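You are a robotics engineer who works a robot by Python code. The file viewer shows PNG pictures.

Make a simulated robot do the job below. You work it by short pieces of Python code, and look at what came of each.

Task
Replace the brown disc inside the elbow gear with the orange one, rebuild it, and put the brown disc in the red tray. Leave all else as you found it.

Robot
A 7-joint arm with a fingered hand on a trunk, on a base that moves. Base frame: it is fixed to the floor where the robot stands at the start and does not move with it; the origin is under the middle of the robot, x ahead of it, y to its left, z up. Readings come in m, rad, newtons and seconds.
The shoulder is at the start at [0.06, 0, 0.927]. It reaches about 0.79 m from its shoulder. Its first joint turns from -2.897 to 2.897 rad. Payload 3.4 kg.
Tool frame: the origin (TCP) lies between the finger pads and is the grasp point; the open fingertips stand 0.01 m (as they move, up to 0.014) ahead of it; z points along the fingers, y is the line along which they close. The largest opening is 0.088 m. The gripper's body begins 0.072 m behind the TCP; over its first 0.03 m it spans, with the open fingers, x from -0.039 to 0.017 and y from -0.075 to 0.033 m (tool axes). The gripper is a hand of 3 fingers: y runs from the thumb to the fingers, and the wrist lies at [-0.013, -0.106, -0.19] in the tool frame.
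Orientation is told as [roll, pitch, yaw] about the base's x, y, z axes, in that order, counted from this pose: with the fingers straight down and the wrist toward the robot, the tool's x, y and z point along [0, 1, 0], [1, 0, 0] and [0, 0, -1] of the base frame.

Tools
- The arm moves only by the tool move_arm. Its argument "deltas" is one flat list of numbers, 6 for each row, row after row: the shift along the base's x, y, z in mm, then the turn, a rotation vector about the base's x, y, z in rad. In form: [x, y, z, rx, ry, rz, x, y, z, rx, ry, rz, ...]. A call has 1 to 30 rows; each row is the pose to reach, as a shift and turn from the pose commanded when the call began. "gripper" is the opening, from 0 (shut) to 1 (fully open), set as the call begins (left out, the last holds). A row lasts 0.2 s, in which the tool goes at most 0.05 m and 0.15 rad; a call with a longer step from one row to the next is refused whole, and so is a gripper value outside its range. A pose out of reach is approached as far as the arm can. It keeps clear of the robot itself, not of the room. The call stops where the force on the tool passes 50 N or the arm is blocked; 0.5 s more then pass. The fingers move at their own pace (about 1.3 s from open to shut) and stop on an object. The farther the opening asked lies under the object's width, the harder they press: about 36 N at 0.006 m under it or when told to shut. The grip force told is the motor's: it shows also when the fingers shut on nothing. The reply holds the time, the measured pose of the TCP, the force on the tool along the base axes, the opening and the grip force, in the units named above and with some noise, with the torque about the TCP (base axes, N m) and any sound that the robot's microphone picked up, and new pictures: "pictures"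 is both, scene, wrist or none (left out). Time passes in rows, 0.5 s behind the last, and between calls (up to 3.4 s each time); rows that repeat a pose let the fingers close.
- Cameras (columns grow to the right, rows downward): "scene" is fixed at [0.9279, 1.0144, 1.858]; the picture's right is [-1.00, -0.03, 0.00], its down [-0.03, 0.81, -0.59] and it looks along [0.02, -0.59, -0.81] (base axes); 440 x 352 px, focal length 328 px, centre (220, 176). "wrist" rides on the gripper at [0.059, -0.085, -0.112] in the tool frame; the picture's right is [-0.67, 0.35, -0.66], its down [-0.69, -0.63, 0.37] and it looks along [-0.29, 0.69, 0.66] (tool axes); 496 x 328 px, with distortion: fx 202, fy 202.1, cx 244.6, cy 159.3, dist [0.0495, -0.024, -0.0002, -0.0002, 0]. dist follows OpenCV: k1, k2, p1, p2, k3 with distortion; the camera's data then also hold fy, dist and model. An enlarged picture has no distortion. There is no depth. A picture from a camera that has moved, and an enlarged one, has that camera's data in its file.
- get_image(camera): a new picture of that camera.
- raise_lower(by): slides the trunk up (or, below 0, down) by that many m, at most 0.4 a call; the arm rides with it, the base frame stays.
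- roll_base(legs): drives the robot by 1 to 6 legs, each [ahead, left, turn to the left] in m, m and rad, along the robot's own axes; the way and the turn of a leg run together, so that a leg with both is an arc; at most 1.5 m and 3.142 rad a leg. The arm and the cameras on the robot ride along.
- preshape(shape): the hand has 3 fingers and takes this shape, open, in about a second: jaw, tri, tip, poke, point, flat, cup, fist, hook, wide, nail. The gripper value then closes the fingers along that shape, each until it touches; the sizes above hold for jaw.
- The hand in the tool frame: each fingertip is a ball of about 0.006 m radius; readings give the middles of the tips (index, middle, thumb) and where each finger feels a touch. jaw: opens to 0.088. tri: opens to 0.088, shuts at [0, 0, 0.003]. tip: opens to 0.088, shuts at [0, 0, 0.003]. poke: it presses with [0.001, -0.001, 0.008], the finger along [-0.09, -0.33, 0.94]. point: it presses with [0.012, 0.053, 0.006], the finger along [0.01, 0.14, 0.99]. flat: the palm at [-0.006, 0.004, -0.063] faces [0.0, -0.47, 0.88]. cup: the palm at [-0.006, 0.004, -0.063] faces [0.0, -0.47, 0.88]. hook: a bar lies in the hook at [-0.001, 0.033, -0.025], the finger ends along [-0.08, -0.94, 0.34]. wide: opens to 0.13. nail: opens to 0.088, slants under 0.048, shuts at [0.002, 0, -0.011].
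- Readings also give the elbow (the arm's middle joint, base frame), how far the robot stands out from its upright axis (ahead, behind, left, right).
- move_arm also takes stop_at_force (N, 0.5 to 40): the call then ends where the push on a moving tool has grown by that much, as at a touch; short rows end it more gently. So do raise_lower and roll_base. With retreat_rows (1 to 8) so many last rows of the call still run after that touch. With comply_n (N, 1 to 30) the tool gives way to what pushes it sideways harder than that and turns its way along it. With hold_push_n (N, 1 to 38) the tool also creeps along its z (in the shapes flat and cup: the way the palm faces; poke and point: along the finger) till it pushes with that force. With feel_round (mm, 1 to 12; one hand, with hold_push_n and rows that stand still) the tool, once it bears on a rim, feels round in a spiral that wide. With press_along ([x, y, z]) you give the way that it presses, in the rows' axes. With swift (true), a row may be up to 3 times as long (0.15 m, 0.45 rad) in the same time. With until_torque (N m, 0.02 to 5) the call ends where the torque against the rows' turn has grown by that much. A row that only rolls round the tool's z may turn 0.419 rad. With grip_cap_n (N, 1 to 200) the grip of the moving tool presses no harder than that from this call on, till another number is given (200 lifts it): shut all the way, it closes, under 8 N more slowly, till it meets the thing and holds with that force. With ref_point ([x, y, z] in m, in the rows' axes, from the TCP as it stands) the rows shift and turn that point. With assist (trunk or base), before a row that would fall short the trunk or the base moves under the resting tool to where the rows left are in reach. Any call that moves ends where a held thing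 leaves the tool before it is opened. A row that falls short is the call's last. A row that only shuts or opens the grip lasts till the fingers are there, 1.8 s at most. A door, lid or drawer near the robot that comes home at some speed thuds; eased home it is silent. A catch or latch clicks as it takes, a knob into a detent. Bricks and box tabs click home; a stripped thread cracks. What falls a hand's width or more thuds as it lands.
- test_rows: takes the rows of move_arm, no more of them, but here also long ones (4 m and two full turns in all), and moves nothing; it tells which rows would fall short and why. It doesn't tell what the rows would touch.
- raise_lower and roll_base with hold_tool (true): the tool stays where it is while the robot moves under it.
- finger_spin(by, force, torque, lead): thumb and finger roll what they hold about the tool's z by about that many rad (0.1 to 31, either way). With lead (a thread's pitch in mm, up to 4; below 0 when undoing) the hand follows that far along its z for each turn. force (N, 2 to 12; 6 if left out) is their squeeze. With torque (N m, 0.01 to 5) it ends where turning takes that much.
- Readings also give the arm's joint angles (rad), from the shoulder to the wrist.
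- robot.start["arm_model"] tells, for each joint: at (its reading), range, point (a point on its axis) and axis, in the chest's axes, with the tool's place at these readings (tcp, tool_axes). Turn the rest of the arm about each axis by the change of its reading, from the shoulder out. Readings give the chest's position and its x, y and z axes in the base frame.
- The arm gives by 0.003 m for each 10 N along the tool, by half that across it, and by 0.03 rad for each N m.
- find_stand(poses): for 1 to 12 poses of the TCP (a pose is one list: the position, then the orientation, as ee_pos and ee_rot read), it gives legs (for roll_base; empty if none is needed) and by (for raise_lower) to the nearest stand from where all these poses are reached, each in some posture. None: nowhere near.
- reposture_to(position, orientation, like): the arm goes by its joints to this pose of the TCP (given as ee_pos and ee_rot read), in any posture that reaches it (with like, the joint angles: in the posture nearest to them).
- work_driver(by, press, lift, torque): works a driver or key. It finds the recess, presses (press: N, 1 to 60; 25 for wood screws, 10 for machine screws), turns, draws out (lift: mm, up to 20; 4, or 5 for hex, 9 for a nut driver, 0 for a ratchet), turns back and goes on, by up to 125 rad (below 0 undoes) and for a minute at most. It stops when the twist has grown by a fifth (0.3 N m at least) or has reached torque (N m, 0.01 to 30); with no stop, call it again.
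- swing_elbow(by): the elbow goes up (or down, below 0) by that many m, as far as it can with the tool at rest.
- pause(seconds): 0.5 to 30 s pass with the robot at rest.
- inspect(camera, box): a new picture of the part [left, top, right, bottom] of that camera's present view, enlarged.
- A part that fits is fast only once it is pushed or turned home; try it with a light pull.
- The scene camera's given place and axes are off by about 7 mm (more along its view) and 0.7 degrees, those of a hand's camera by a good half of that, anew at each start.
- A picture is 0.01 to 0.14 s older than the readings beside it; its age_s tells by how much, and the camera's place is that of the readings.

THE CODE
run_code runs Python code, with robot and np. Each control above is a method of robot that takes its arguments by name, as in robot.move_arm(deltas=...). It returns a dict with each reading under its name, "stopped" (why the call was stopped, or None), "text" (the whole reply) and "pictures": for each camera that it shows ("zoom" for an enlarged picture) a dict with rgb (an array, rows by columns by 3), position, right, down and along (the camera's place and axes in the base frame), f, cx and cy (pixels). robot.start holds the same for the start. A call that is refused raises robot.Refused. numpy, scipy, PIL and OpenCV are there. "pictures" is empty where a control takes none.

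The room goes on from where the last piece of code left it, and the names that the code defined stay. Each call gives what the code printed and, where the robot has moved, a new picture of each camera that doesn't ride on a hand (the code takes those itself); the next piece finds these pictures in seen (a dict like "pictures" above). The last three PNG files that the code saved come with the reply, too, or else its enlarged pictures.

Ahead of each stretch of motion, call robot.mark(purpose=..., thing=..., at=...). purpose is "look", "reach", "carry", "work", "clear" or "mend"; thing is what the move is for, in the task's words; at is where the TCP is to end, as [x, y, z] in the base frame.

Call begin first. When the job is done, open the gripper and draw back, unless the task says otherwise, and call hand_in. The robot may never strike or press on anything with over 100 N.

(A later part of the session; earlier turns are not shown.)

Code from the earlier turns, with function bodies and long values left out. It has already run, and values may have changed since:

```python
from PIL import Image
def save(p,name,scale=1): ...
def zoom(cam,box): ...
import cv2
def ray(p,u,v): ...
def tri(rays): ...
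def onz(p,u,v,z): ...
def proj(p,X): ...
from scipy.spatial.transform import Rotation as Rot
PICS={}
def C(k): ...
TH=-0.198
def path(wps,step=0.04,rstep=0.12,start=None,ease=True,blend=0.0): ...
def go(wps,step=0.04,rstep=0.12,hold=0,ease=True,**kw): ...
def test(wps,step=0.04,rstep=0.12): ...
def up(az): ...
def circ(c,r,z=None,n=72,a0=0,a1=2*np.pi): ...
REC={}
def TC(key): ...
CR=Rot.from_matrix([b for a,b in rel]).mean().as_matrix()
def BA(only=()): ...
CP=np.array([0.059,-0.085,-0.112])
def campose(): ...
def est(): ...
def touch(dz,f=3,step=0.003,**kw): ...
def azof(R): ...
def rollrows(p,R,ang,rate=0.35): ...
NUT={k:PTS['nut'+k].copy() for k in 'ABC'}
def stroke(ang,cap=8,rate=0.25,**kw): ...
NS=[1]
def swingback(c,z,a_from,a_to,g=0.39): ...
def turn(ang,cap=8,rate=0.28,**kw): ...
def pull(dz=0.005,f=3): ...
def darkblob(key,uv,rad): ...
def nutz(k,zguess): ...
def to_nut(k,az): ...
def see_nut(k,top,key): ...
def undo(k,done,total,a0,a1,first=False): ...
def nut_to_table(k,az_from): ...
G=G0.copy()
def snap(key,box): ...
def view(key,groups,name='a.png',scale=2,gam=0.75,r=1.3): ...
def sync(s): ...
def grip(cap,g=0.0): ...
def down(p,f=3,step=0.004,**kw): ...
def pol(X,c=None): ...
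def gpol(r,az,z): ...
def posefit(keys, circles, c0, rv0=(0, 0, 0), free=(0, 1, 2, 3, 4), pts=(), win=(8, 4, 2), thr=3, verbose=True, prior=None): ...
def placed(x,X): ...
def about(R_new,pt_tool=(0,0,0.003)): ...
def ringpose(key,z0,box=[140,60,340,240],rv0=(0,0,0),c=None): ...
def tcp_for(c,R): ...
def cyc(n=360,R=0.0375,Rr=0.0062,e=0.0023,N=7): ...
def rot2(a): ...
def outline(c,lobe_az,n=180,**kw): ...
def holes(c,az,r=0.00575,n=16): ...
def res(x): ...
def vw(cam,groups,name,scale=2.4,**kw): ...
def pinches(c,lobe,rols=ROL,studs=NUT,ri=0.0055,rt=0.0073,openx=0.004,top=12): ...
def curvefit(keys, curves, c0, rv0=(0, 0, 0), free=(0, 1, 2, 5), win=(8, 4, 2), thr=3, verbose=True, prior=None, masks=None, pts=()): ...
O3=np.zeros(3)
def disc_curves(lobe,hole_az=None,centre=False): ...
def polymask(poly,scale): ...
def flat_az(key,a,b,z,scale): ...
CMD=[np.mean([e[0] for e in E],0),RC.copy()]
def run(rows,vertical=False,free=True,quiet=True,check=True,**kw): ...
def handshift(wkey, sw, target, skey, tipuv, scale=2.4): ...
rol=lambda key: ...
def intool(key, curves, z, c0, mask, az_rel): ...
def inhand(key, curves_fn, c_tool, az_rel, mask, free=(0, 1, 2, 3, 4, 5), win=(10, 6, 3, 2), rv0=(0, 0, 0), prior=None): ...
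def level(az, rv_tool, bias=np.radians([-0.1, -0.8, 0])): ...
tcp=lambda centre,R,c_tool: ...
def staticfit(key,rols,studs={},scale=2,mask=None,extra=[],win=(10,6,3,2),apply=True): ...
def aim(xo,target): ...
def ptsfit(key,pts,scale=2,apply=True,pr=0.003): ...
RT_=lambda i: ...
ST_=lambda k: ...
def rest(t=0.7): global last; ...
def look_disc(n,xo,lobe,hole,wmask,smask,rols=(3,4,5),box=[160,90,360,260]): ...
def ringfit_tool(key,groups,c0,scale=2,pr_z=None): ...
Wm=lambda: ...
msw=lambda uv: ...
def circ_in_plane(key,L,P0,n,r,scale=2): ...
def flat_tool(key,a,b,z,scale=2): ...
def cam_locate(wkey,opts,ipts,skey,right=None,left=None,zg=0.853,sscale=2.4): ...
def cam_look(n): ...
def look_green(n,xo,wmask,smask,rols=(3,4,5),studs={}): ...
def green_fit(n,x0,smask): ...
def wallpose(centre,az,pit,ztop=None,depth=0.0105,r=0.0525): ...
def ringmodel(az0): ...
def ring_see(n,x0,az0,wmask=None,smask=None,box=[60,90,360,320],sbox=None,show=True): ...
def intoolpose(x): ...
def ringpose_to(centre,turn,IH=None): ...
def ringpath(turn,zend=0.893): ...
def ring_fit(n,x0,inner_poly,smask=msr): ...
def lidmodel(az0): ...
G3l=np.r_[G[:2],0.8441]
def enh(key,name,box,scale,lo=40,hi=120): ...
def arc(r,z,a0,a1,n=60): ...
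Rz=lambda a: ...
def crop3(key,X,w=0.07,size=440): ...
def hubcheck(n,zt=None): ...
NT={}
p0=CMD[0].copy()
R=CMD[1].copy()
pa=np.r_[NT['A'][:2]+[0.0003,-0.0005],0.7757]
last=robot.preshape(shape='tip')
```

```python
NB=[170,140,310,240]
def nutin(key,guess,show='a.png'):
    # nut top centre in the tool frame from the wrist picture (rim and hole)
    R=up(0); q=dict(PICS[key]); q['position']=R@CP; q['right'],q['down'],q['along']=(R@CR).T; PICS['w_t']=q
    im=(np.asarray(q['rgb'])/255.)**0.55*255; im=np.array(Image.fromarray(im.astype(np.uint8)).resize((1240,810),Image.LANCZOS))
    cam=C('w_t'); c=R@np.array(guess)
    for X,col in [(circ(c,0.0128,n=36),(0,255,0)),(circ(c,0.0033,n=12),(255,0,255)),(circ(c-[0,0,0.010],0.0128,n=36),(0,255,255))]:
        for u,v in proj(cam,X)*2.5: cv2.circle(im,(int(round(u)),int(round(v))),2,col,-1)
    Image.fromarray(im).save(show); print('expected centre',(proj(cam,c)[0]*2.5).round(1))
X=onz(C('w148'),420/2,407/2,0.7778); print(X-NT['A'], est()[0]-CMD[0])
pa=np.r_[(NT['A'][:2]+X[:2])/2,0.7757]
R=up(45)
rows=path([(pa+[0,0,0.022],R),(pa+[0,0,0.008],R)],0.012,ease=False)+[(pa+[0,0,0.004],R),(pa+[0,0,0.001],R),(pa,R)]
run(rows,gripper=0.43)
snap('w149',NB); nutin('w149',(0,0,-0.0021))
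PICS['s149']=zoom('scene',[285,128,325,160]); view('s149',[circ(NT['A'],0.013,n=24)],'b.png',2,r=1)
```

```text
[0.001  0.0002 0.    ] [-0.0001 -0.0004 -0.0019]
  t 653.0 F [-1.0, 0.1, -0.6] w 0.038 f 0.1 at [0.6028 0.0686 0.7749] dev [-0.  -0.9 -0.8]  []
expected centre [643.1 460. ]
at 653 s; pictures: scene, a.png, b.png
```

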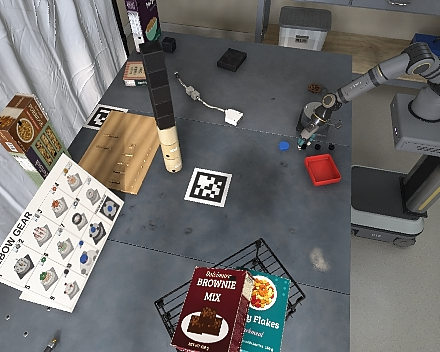

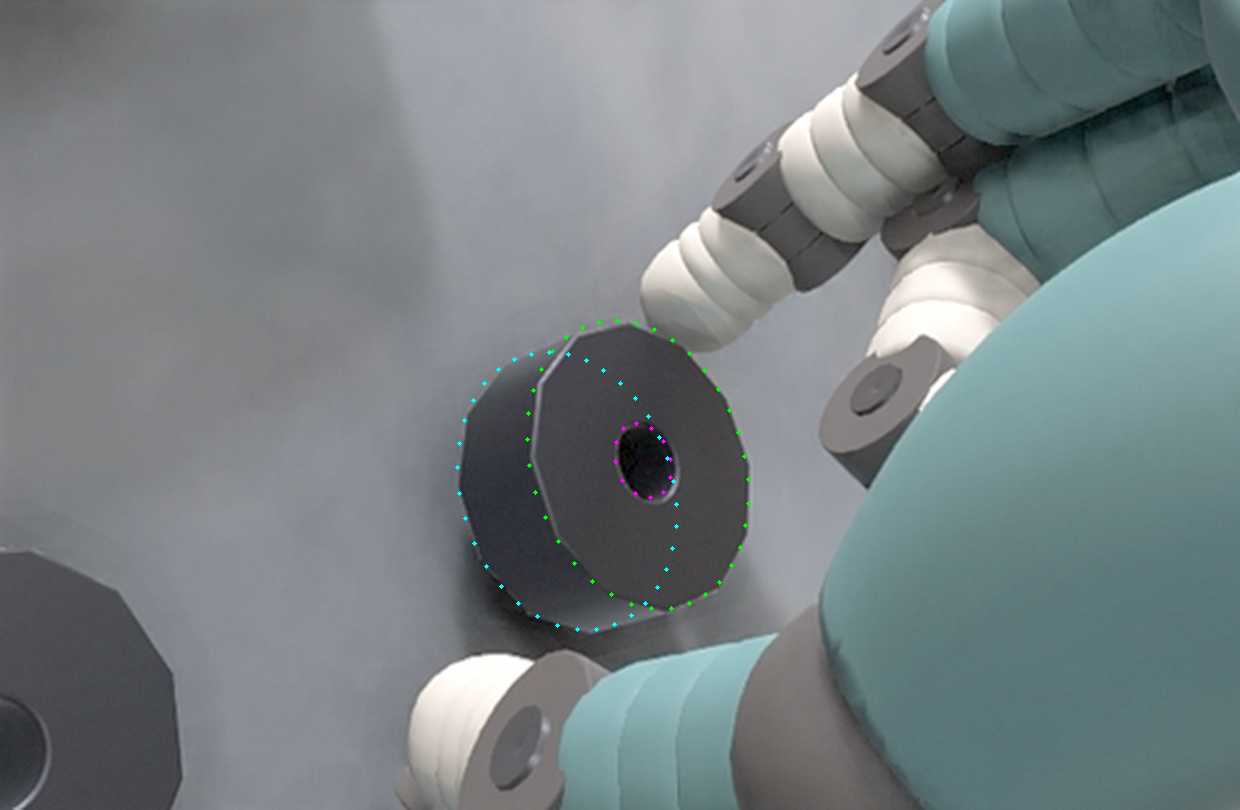

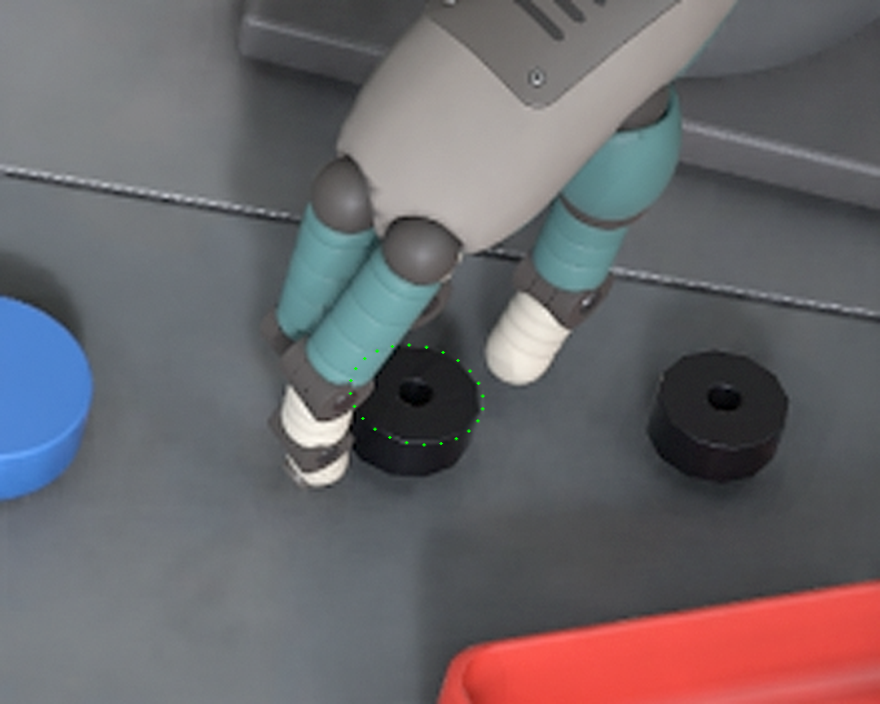

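```python
grip(8)
robot.mark(purpose='carry',thing='first thumb nut',at=[float(NUT['A'][0]),float(NUT['A'][1]),0.8625])
p0=CMD[0].copy(); R=CMD[1].copy()
run([(p0+[0,0,dz],R) for dz in (0.004,0.012,0.025)],free=False)
snap('w150',NB); nutin('w150',(0,0,-0.0021)); print(last['touch'],last['fingertips'])
```

```text
t 654.7 F [0.3, 0.5, 0.4] w 0.021 f 8.5 at [0.6027 0.0685 0.7748] dev [-0.  -0.7 -0.6]  ['mean force: [-0.02, 0.15, 0.17]']
    ['fingertips: [[0.0007, 0.0165, 0.0032], [-0.0079, -0.0035, -0.0436], [0.0001, -0.0168, 0.0025]]', 'touch: [[0.0008, 0.0118, 0.0028], -, [0.0001, -0.0127, 0.0024]]']
  t 655.8 F [-0.3, 0.9, 0.0] w 0.021 f 8.0 at [0.6022 0.0694 0.8006] dev [-0.5  0.3  0.2]  []
expected centre [643.1 460. ]
[[0.0, 0.0121, 0.0034], None, [0.0001, -0.013, 0.002]] [[0.0007, 0.0165, 0.0032], [-0.0076, -0.0019, -0.049], [0.0001, -0.0168, 0.0025]]
at 656 s; pictures: scene, a.png
```

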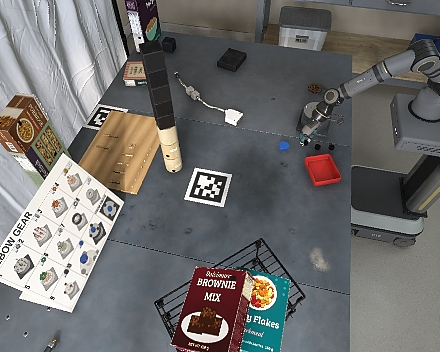

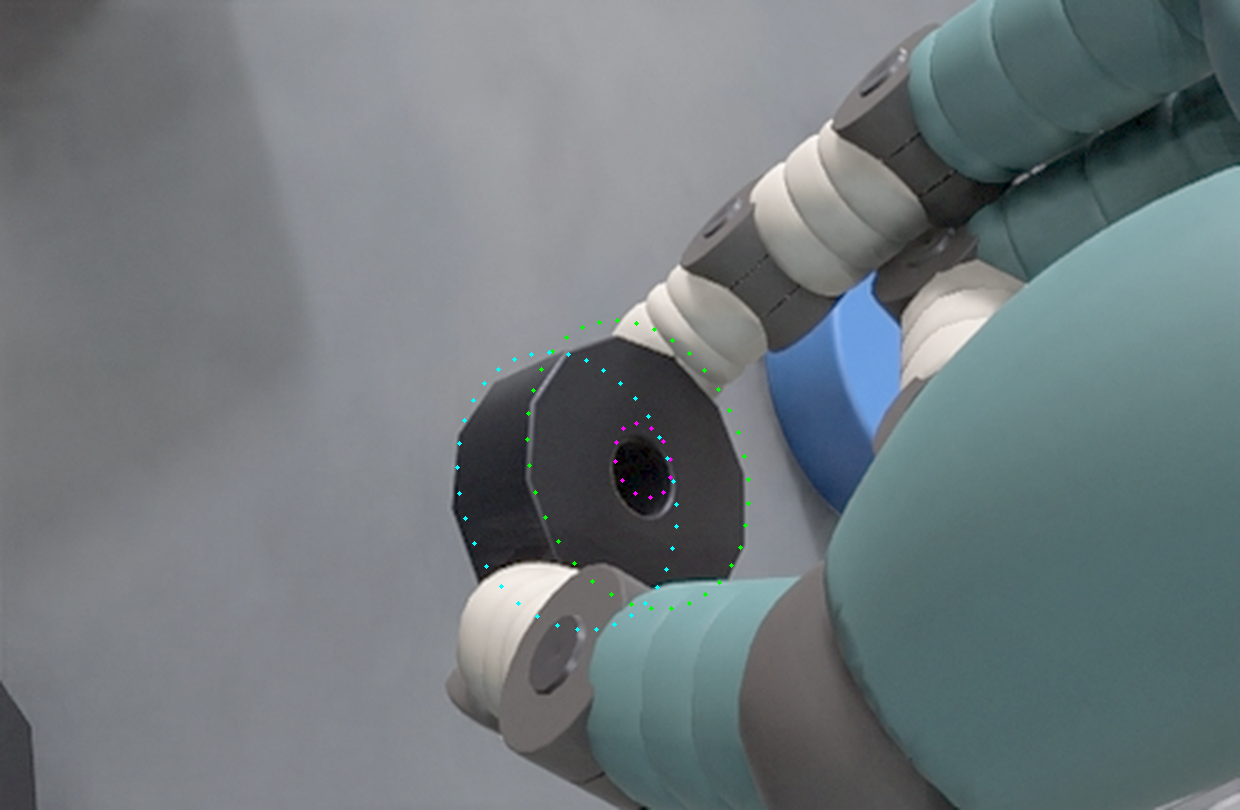

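```python
def gon(r,z,a0,ks=range(12),n=5):
    out=[]
    for k in ks:
        a=np.radians(a0+30*k); b=a+np.pi/6; A=np.array([r*np.cos(a),r*np.sin(a),z]); B=np.array([r*np.cos(b),r*np.sin(b),z])
        out.append(A+(B-A)*np.linspace(0.2,0.8,n)[:,None])
    return out
def toolpic(key,gam=0.55):
    R=up(0); q=dict(PICS[key]); q['position']=R@CP; q['right'],q['down'],q['along']=(R@CR).T
    q['rgb']=((np.asarray(q['rgb'])/255.)**gam*255).astype(np.uint8); PICS['w_t']=q; return C('w_t')
cam=toolpic('w149')
V=[(628,324),(577,337),(541,382),(534,458),(557,537),(670,609),(724,583),(749,526),(748,459)]
P=np.array([onz(cam,u/2.5,v/2.5,0.0025) for u,v in V]); c0=onz(cam,646/2.5,462/2.5,0.0025)
print(c0,np.linalg.norm(P-c0,axis=1),np.degrees(np.arctan2(*(P-c0)[:,1::-1].T)))
V=[(460,492),(464,415),(487,565),(537,618),(597,631)]
for zz in (-0.0070,-0.0075,-0.008):
    P=np.array([onz(cam,u/2.5,v/2.5,zz) for u,v in V]); print(zz,np.linalg.norm((P-c0)[:,:2],axis=1),np.degrees(np.arctan2(*(P-c0)[:,1::-1].T)))
```

```text
[-0.0003 -0.0001  0.0025] [0.0126 0.0125 0.0126 0.0124 0.0128 0.0126 0.0128 0.0128 0.0129] [  25.7558   55.664    85.0461  116.5309  147.1313 -151.7331 -119.0524  -89.2596  -60.6731]
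-0.007 [0.0133 0.0135 0.0131 0.0132 0.0128] [ 119.3062   89.2844  148.1337  177.2679 -152.9109]
-0.0075 [0.0129 0.0133 0.0128 0.0129 0.0128] [ 118.8492   87.9649  148.6641  178.6524 -150.992 ]
-0.008 [0.0125 0.013  0.0124 0.0126 0.0127] [ 118.365    86.5933  149.2263 -179.9081 -149.0583]
at 656 s; pictures: none, as the robot has not moved
```

```python
def nutmodel(a0):
    inr=lambda k,lo,hi: ((a0+30*k+15-lo)%360)<(hi-lo)
    top=gon(0.01275,0,a0,[k for k in range(12) if not inr(k,150,235) and not inr(k,-35,25)])
    bot=gon(0.0130,-0.010,a0,[k for k in range(12) if inr(k,85,160)])
    return top+bot+[circ(O3,0.0034,n=16)]
def nutfit(key,guess=(0,0,-0.0022),a0=None,free=(0,1,2,3,4,5),show='a.png',mask=None):
    cam=toolpic(key); R=up(0); best=None
    g=cv2.GaussianBlur(np.asarray(cam['rgb']).astype(np.float32).mean(2),(0,0),0.8); gx=cv2.Sobel(g,cv2.CV_32F,1,0); gy=cv2.Sobel(g,cv2.CV_32F,0,1); gm=np.minimum(np.hypot(gx,gy),80)
    # start from the dark hole
    PICS['w_g']=PICS['w_t']; c=R@np.array(guess); uv=proj(cam,c)[0]; u,v,_=darkblob('w_t',uv,26); c=onz(cam,u,v,c[2])
    for a in ([a0] if a0 is not None else range(0,30,5)):
        M=nutmodel(a)
        x=curvefit('w_t',M,c,free=(0,1,5),win=(5,3,2),verbose=False,masks={'w_t':mask} if mask else None)
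        x=curvefit('w_t',M,x[:3],x[3:],free=free,win=(3,2,1.5),verbose=False,prior=[0.002,0.002,0.0006,0.1,0.1,1],masks={'w_t':mask} if mask else None)
        q=proj(cam,placed(x,np.vstack(M)))-0.5
        s=cv2.remap(gm,q[:,0].astype(np.float32)[None],q[:,1].astype(np.float32)[None],cv2.INTER_LINEAR).mean()
        if best is None or s>best[0]: best=(s,x,a)
    s,x,a=best
    im=np.array(Image.fromarray(cam['rgb']).resize((1240,810),Image.LANCZOS))
    for u,v in proj(cam,placed(x,np.vstack(nutmodel(a))))*2.5: cv2.circle(im,(int(round(u)),int(round(v))),2,(0,255,0),-1)
    Image.fromarray(im[200:750,330:900]).save(show)
    c=R.T@x[:3]; Rn=Rot.from_rotvec(x[3:]); n=R.T@Rn.apply([0,0,-1.])
    print(key,'top centre in tool mm',(c*1000).round(2),'axis in tool deg',np.degrees(n[:2]).round(2),'az',round(a+np.degrees(x[5]),1),'score',round(s,1))
    return c,n
c0,n0=nutfit('w149',show='b.png'); cN,nN=nutfit('w150')
```

```text
w149 top centre in tool mm [-0.35  0.03 -2.08] axis in tool deg [-0.96  0.52] az 26.3 score 74.8
w150 top centre in tool mm [-0.34 -1.77 -2.42] axis in tool deg [-0.75 -0.21] az 27.9 score 74.3
at 656 s; pictures: b.png, a.png
```

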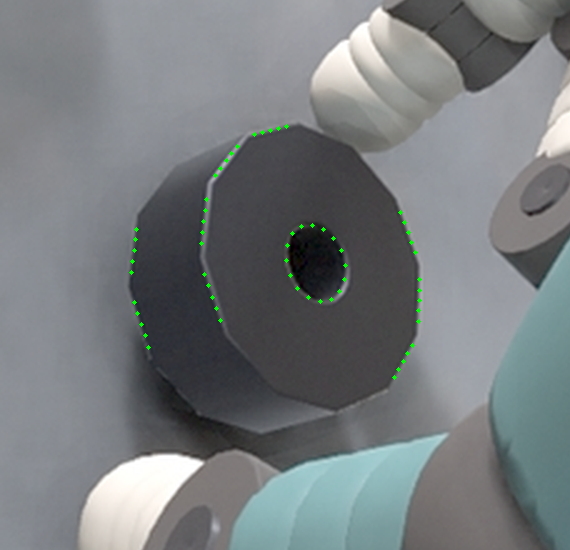

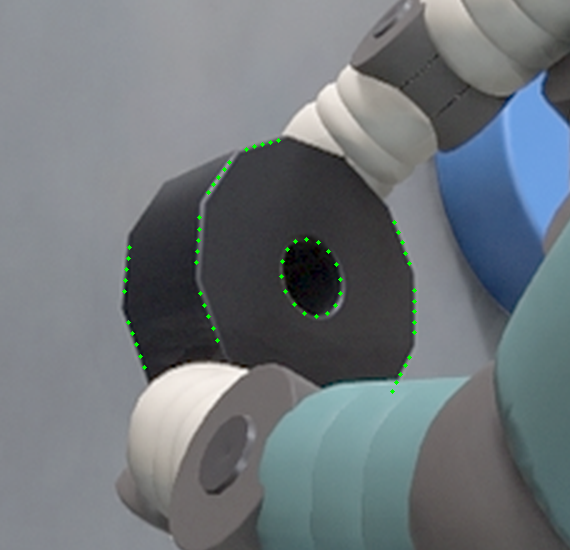

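```python
def to_stud(k,az_from,az_to,cN,via,zh=0.8755,rstep=0.14):
    R=up(az_to); ph=np.r_[NUT[k][:2],zh]-np.r_[(R@cN)[:2],0]
    P=[CMD[0].copy()]+[np.array(v,float) for v in via]+[ph+[0,0,0.008]]
    s=np.r_[0,np.cumsum([np.linalg.norm(P[i+1]-P[i]) for i in range(len(P)-1)])]; s/=s[-1]
    wps=[(P[i],up(az_from+(az_to-az_from)*s[i])) for i in range(1,len(P))]
    rows=path(wps,0.035,rstep)+[(ph+[0,0,0.004],R),(ph+[0,0,0.001],R),(ph,R)]
    print(len(rows)); run(rows); rest(0.5)
to_stud('A',45,190,cN,[(0.595,0.058,0.845),(0.575,0.032,0.878),(0.548,-0.002,0.887)])
SB={'A':[300,95,336,125],'B':[288,90,324,120],'C':[303,88,339,118]}
def look_nut(k,n):
    snap('w%d'%n,[120,100,340,290]); snap('w%dn'%n,NB); PICS['s%d'%n]=zoom('scene',SB[k])
    view('w%d'%n,[np.vstack([G3l+c_ for c_ in lidmodel(113.7)]),[ST_(j) for j in 'ABC'],circ(np.r_[G[:2],0.8625],0.0178,n=40)],'b.png',2.5,r=1)
    view('s%d'%n,[[ST_(j) for j in 'ABC'],[np.r_[NUT[k][:2],z] for z in np.arange(0.844,0.885,0.002)]],'c.png',2.5,r=1)
look_nut('A',151); cN,nN=nutfit('w151n'); print(est()[0]-CMD[0])
```

```text
23
  t 660.8 F [-0.4, 0.6, 0.1] w 0.0212 f 8.1 at [ 0.5252 -0.0261  0.8743] dev [-0.6  2.  -1.2]  []
w151n top centre in tool mm [ 0.24 -2.52 -3.78] axis in tool deg [ 0.93 -1.01] az -0.8 score 74.5
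[-0.0002  0.002  -0.    ]
at 661 s; pictures: scene, b.png, c.png, a.png
```

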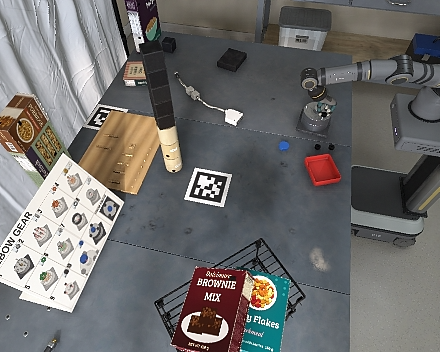

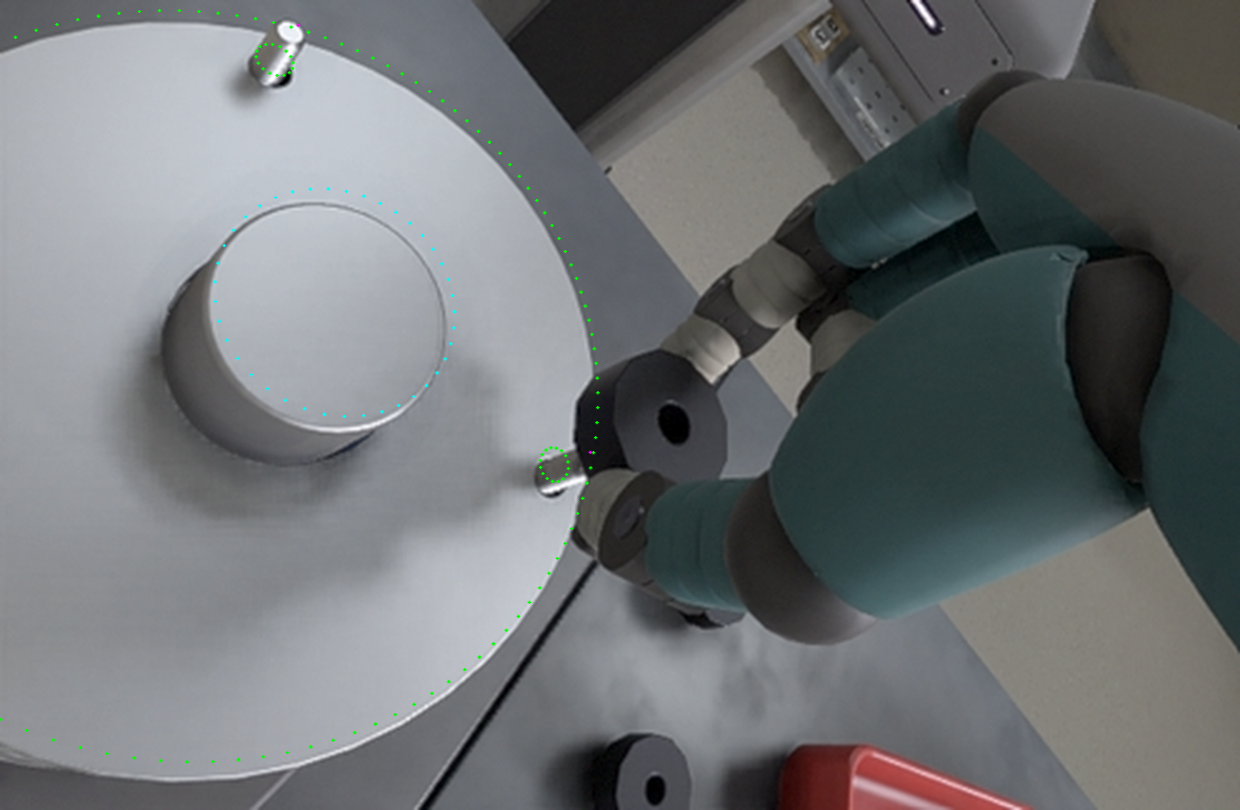

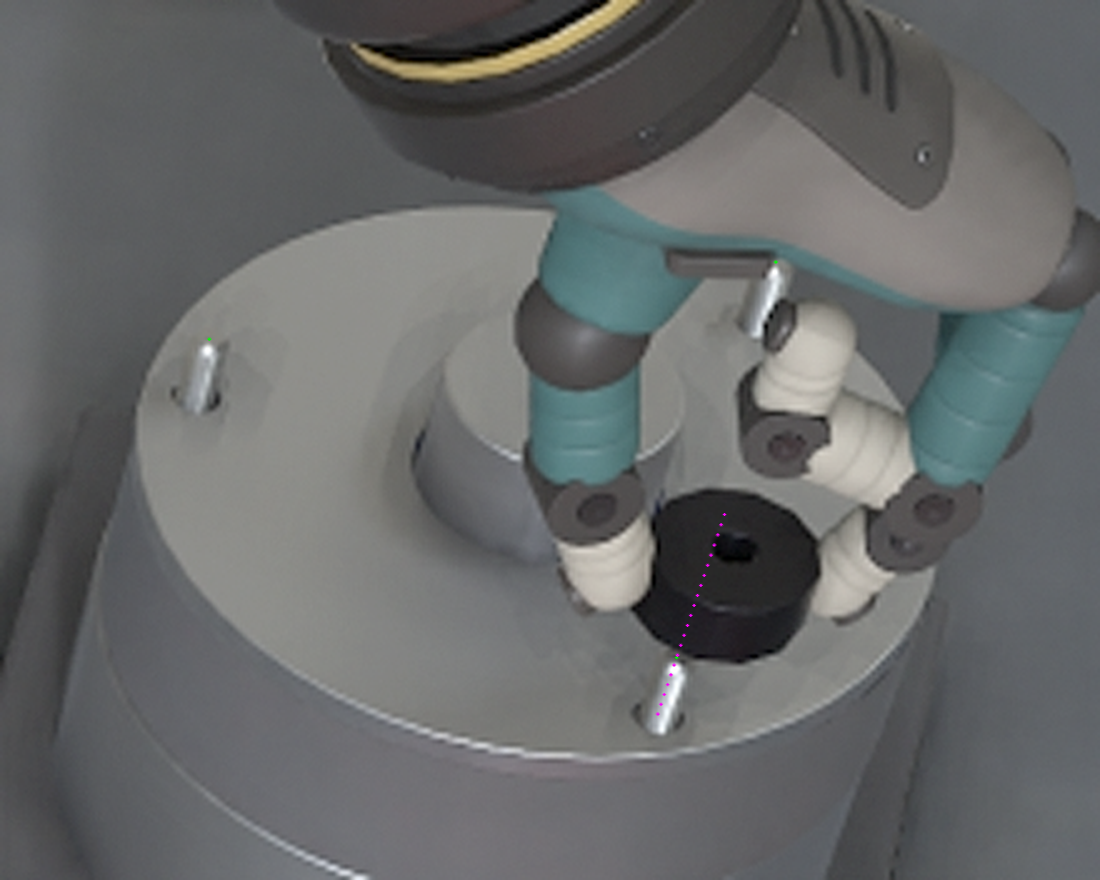

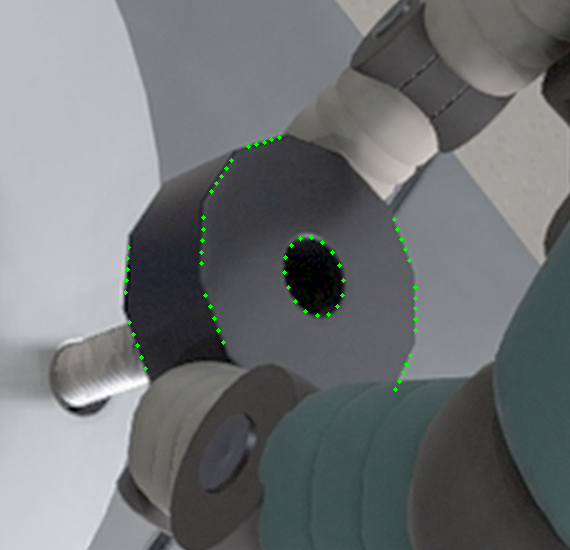

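```python
def nutoff(k,n,w_stud,s_stud,ztop=None,s_hole=None):
    ztop=ztop or CMD[0][2]+0.0027
    A=[];b=[]
    cam=C('w%dn'%n); tp=toolpic('w%dn'%n); uv=proj(tp,up(0)@cN)[0]; u,v,_=darkblob('w_t',uv,26)
    uv_w=proj(tp,up(0)@cN)[0]
    cs=C('s%d'%n); 
    if s_hole is None: s_hole=proj(cs,np.r_[NUT[k][:2],ztop])[0]*2.5
    a=darkblob('s%d'%n,np.array(s_hole)/2.5,14)
    for cam_,hole,st in [(cam,uv_w,np.array(w_stud)/2.5),(cs,a[:2],np.array(s_stud)/2.5)]:
        o,d=ray(cam_,*st); nrm=np.array([-d[1],d[0],0]); nrm/=np.linalg.norm(nrm)
        X=onz(cam_,hole[0],hole[1],ztop); A.append(nrm[:2]); b.append((X-o)@nrm)
    e=np.linalg.solve(A,b); print('normals',np.round(A,2),'dist mm',np.round(np.array(b)*1000,2),'offset mm',(e*1000).round(2),'scene hole',np.round(np.array(a[:2])*2.5,1))
    Xs,es=tri([ray(cs,*a[:2]),(np.r_[NUT[k][:2]+e,0.86],np.array([0,0,1.]))]); print('top z by scene',Xs[2].round(4),es)
    return e
im=(np.asarray(PICS['w151n']['rgb'])); Image.fromarray(im).crop((130,190,230,260)).resize((1000,700),Image.LANCZOS).save('a.png')
im=(np.asarray(PICS['s151']['rgb'])); Image.fromarray(im).crop((230,190,330,310)).resize((800,960),Image.LANCZOS).save('b.png')
```

```text
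at 661 s; pictures: a.png, b.png
```

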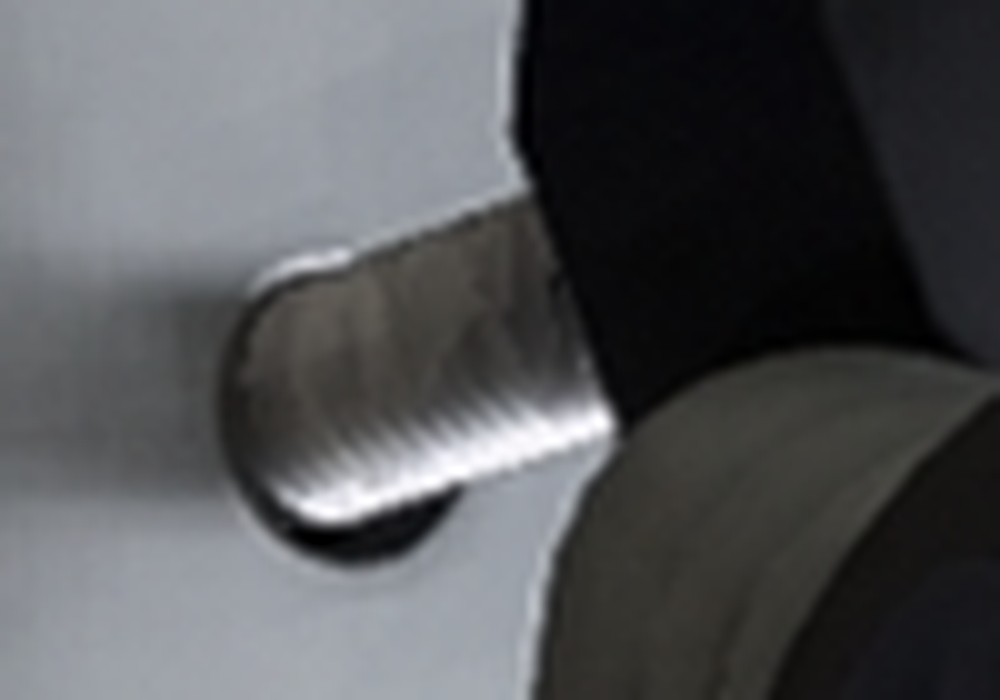

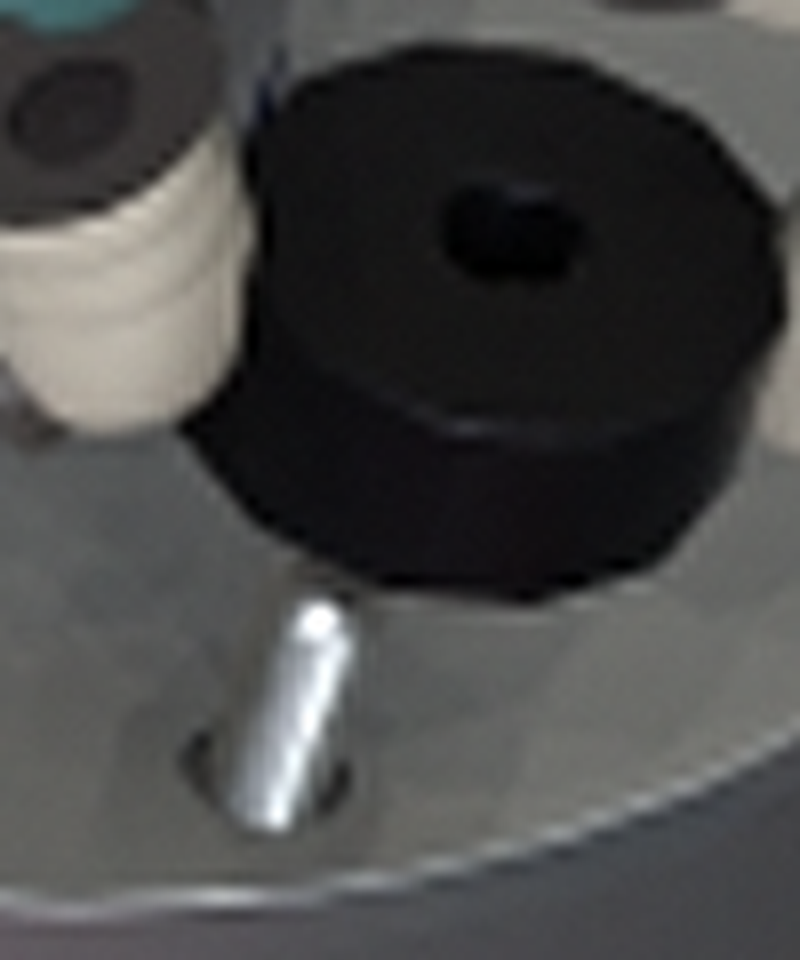

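```python
e=nutoff('A',151,(448,561),(665.5,694),s_hole=(736,547))
print(CMD[0], CMD[1]@nN)
```

```text
normals [[-0.62 -0.78]
 [ 0.94 -0.35]] dist mm [ 1.3  -2.76] offset mm [-2.75  0.54] scene hole [734.3 550.2]
top z by scene 0.8776 [np.float64(7.107487682692243e-05), np.float64(7.107487682716546e-05)]
[ 0.5257 -0.0277  0.8752] [ 0.0174 -0.0174 -0.9997]
at 661 s; pictures: none, as the robot has not moved
```

```python
sync(np.array([0.0015,-0.001,0]))
p1=CMD[0]+np.r_[-e,-0.003]; R=CMD[1].copy()
run([((CMD[0]+p1)/2,R),(p1,R),(p1,R)],free=False)
look_nut('A',152); cN,nN=nutfit('w152n')
im=(np.asarray(PICS['w152n']['rgb'])); Image.fromarray(im).crop((130,180,230,250)).resize((1000,700),Image.LANCZOS).save('b.png')
```

```text
t 662.4 F [0.1, -0.4, -0.8] w 0.0212 f 8.2 at [ 0.5282 -0.027   0.8712] dev [ 1.3  0.2 -1. ]  []
w152n top centre in tool mm [ 0.24 -2.53 -3.79] axis in tool deg [ 0.99 -0.94] az -0.9 score 73.9
at 662 s; pictures: scene, c.png, a.png, b.png
```

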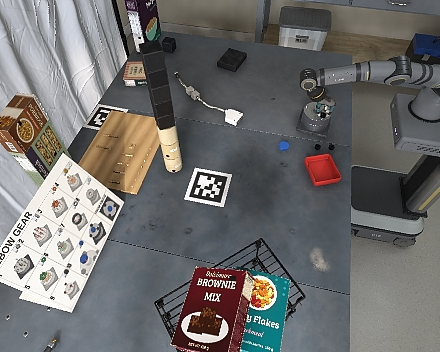

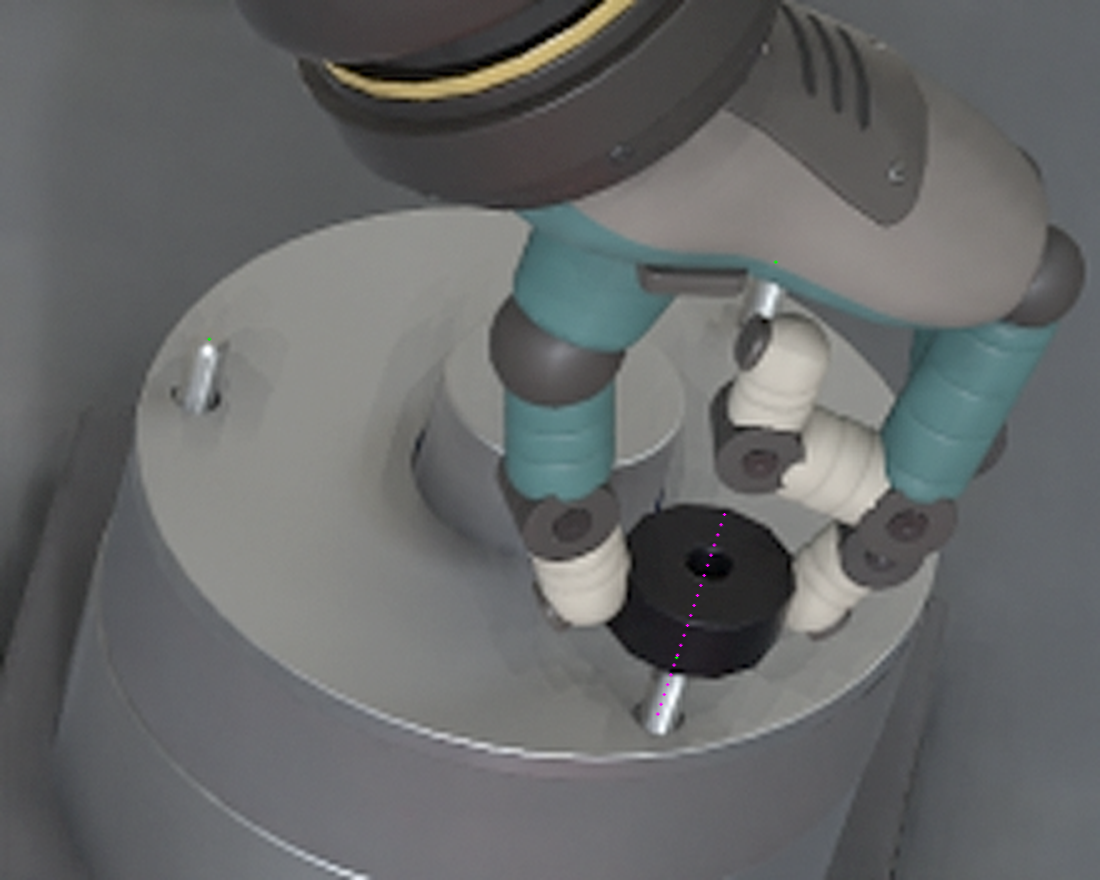

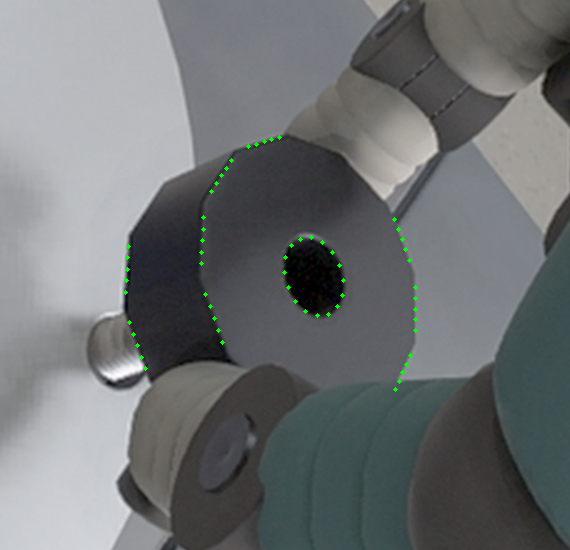

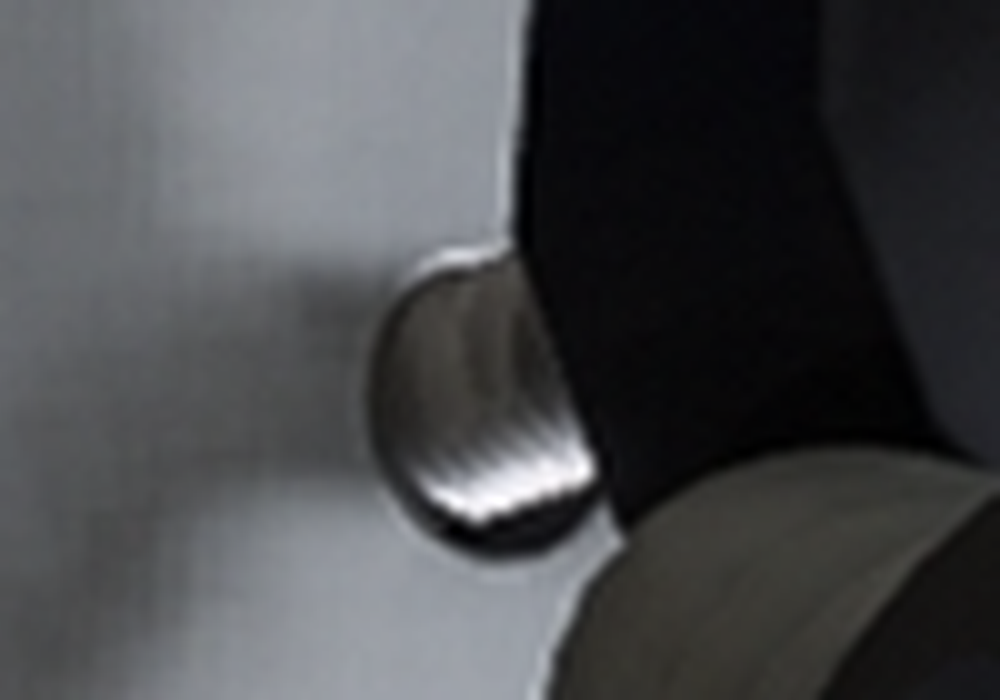

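```python
e=nutoff('A',152,((130+54)*2.5,(180+37.2)*2.5),(665.5,694),s_hole=(708,565))
if np.linalg.norm(e)<0.0013:
    R=CMD[1].copy(); p1=CMD[0]+np.r_[-0.8*e,0]
    rows=[(p1+[0,0,-dz],R) for dz in np.arange(0.001,0.016,0.002)]
    run(rows,vertical=True,free=False,stop_at_force=2.5); print(last['touch'],last['torque'])
    look_nut('A',153); cN,nN=nutfit('w153n')
```

```text
normals [[-0.61 -0.79]
 [ 0.94 -0.35]] dist mm [ 0.04 -0.16] offset mm [-0.15  0.06] scene hole [709.6 565.9]
top z by scene 0.874 [np.float64(7.07418004559706e-05), np.float64(7.074180045587834e-05)]
  t 664.4 F [-1.2, 1.5, 0.6] w 0.0197 f 8.0 at [ 0.5285 -0.0275  0.8606] dev [ 1.4 -0.2  3.4] STOP stopped in row 8: the force on the tool changed by as much as was aske []
[[-0.0003, 0.0132, 0.0022], None, [-0.0009, -0.0129, 0.002]] [-0.02, 0.02, -0.01]
w153n top centre in tool mm [-0.51 -2.23 -3.48] axis in tool deg [ 0.31 -0.16] az 31.0 score 74.5
at 664 s; pictures: scene, b.png, c.png, a.png
```

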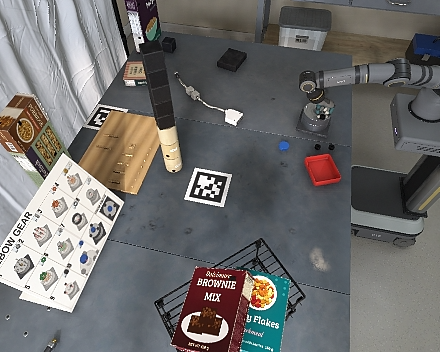

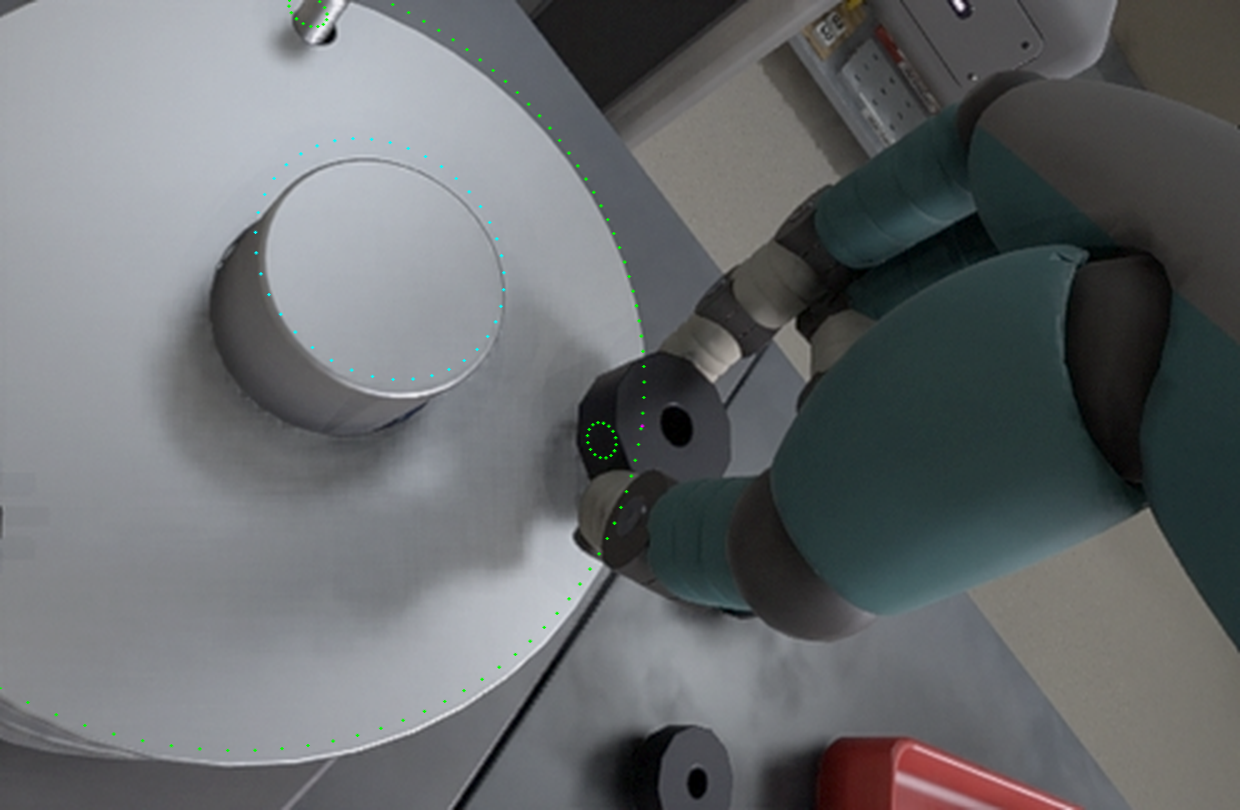

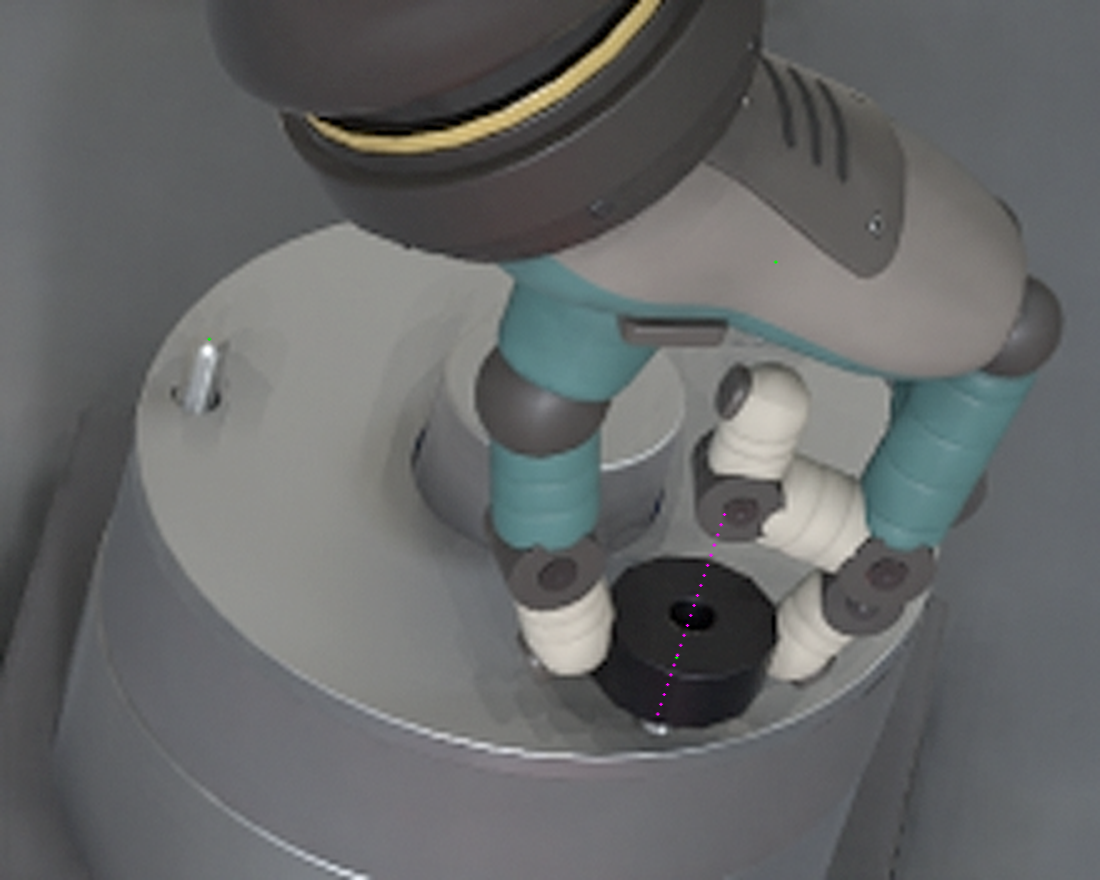

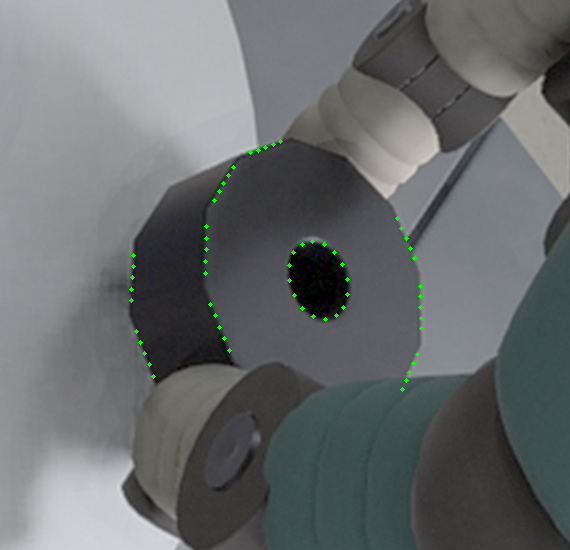

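```python
robot.mark(purpose='work',thing='first thumb nut',at=[float(NUT['A'][0]),float(NUT['A'][1]),0.858])
print(nutz('A',0.8635))
p=CMD[0].copy(); R=CMD[1].copy()
rows=rollrows(p,R,np.radians(-180),0.28)
run(rows,free=False,hold_push_n=2); CMD[0]=np.r_[p[:2],CMD[0][2]]; CMD[1]=rows[-1][1].copy(); NS[0]=8
print(last['touch'],last['torque'],last['ee_rot'])
PICS['s154']=zoom('scene',SB['A']); snap('w154n',NB); c_,n_=nutfit('w154n'); save(PICS['s154'],'b.png',2); print(nutz('A',0.863))
```

```text
(np.float64(0.864171736984983), np.float64(0.00025834513336119106), np.float32(142.65694))
  t 667.6 F [0.9, 2.6, 1.2] w 0.0197 f 8.1 at [ 0.5281 -0.0283  0.8602] dev [ 1.  -1.1 -0.4]  []
[[-0.0002, 0.0117, 0.003], None, [0.0011, -0.0127, 0.0036]] [-0.02, 0.0, 0.01] [0.003, -0.001, -0.025]
w154n top centre in tool mm [ 0.89 -2.33 -3.8 ] axis in tool deg [ 1.12 -0.31] az 32.7 score 73.1
(np.float64(0.8636615786443896), np.float64(0.00030886920302479346), np.float32(144.07547))
at 668 s; pictures: scene, a.png, b.png
```

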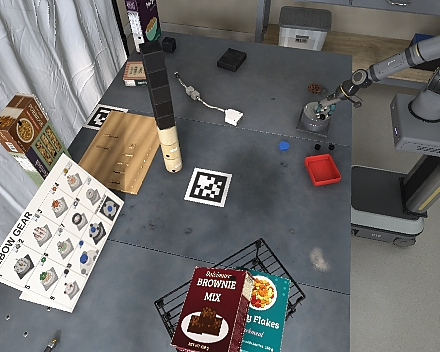

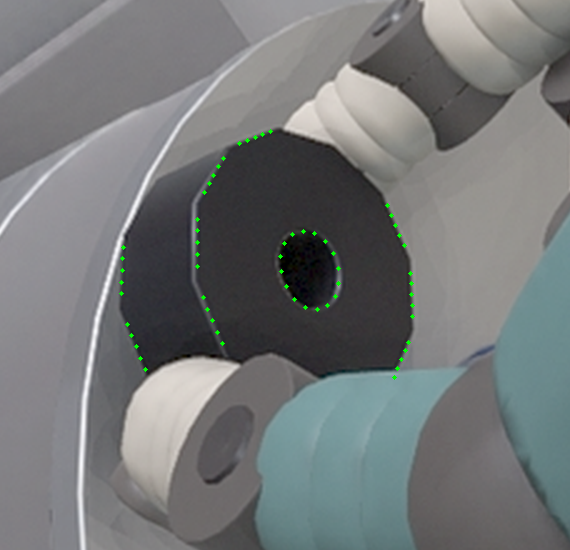

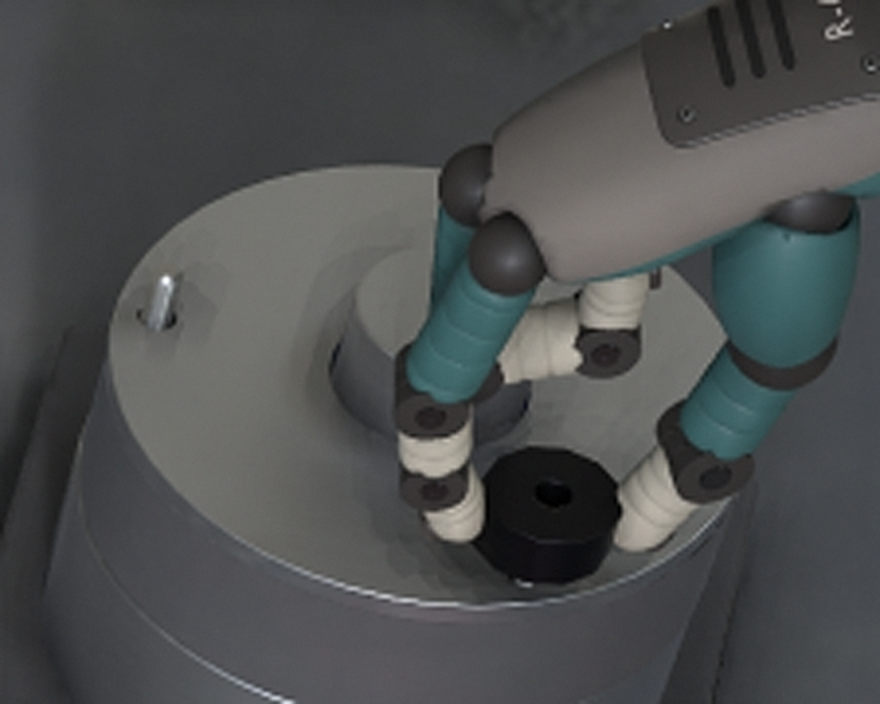

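```python
def stroke(k,c,top,a_lo,a_hi,cap=8,a_now=None,a_end=None,**kw):
    swingback(c,top-0.0027,a_lo if a_now is None else a_now,a_hi); 
    CMD[0]=np.r_[c[:2],top-0.0027]; CMD[1]=up(a_hi)
    r=turn(np.radians((a_lo if a_end is None else a_end)-a_hi),cap=cap,**kw)
    z=nutz(k,top-0.0005); print(k,'top',round(z[0],4),'res',round(z[1],4),round(z[2]),'T',r['torque'],'touch',r['touch'],'yaw',round(np.degrees(r['ee_rot'][2]-TH),1))
    return z[0]
cA=CMD[0][:2]+[0,0.0007]; NS[0]=8
top=0.8637
for i in range(3):
    t=stroke('A',cA,top,10,190); top=0.5*(top-0.0005)+0.5*t
snap('w155n',NB); c_,n_=nutfit('w155n')
```

```text
Traceback (most recent call last):
  File "code246", line 10, in <module>
    t=stroke('A',cA,top,10,190); top=0.5*(top-0.0005)+0.5*t
  File "code246", line 2, in stroke
    swingback(c,top-0.0027,a_lo if a_now is None else a_now,a_hi);
    ~~~~~~~~~^^^^^^^^^^^^^^^^^^^^^^^^^^^^^^^^^^^^^^^^^^^^^^^^^^^^
  File "code68", line 21, in swingback
    return run(rows,gripper=g,quiet=True)
  File "code125", line 5, in run
    if 'fall short' in t: raise RuntimeError(t.split('fingertips')[0])
                          ^^^^^^^^^^^^^^^^^^^^^^^^^^^^^^^^^^^^^^^^^^^^
RuntimeError: would fall short: row 11 (row 11: joint 7 at its end (1 is at the shoulder); short by 0.0 m and 2.601 rad; another posture of the arm reaches the last pose; with assist the robot looks for a place from which the rows are in reach)
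at 668 s; pictures: scene
```

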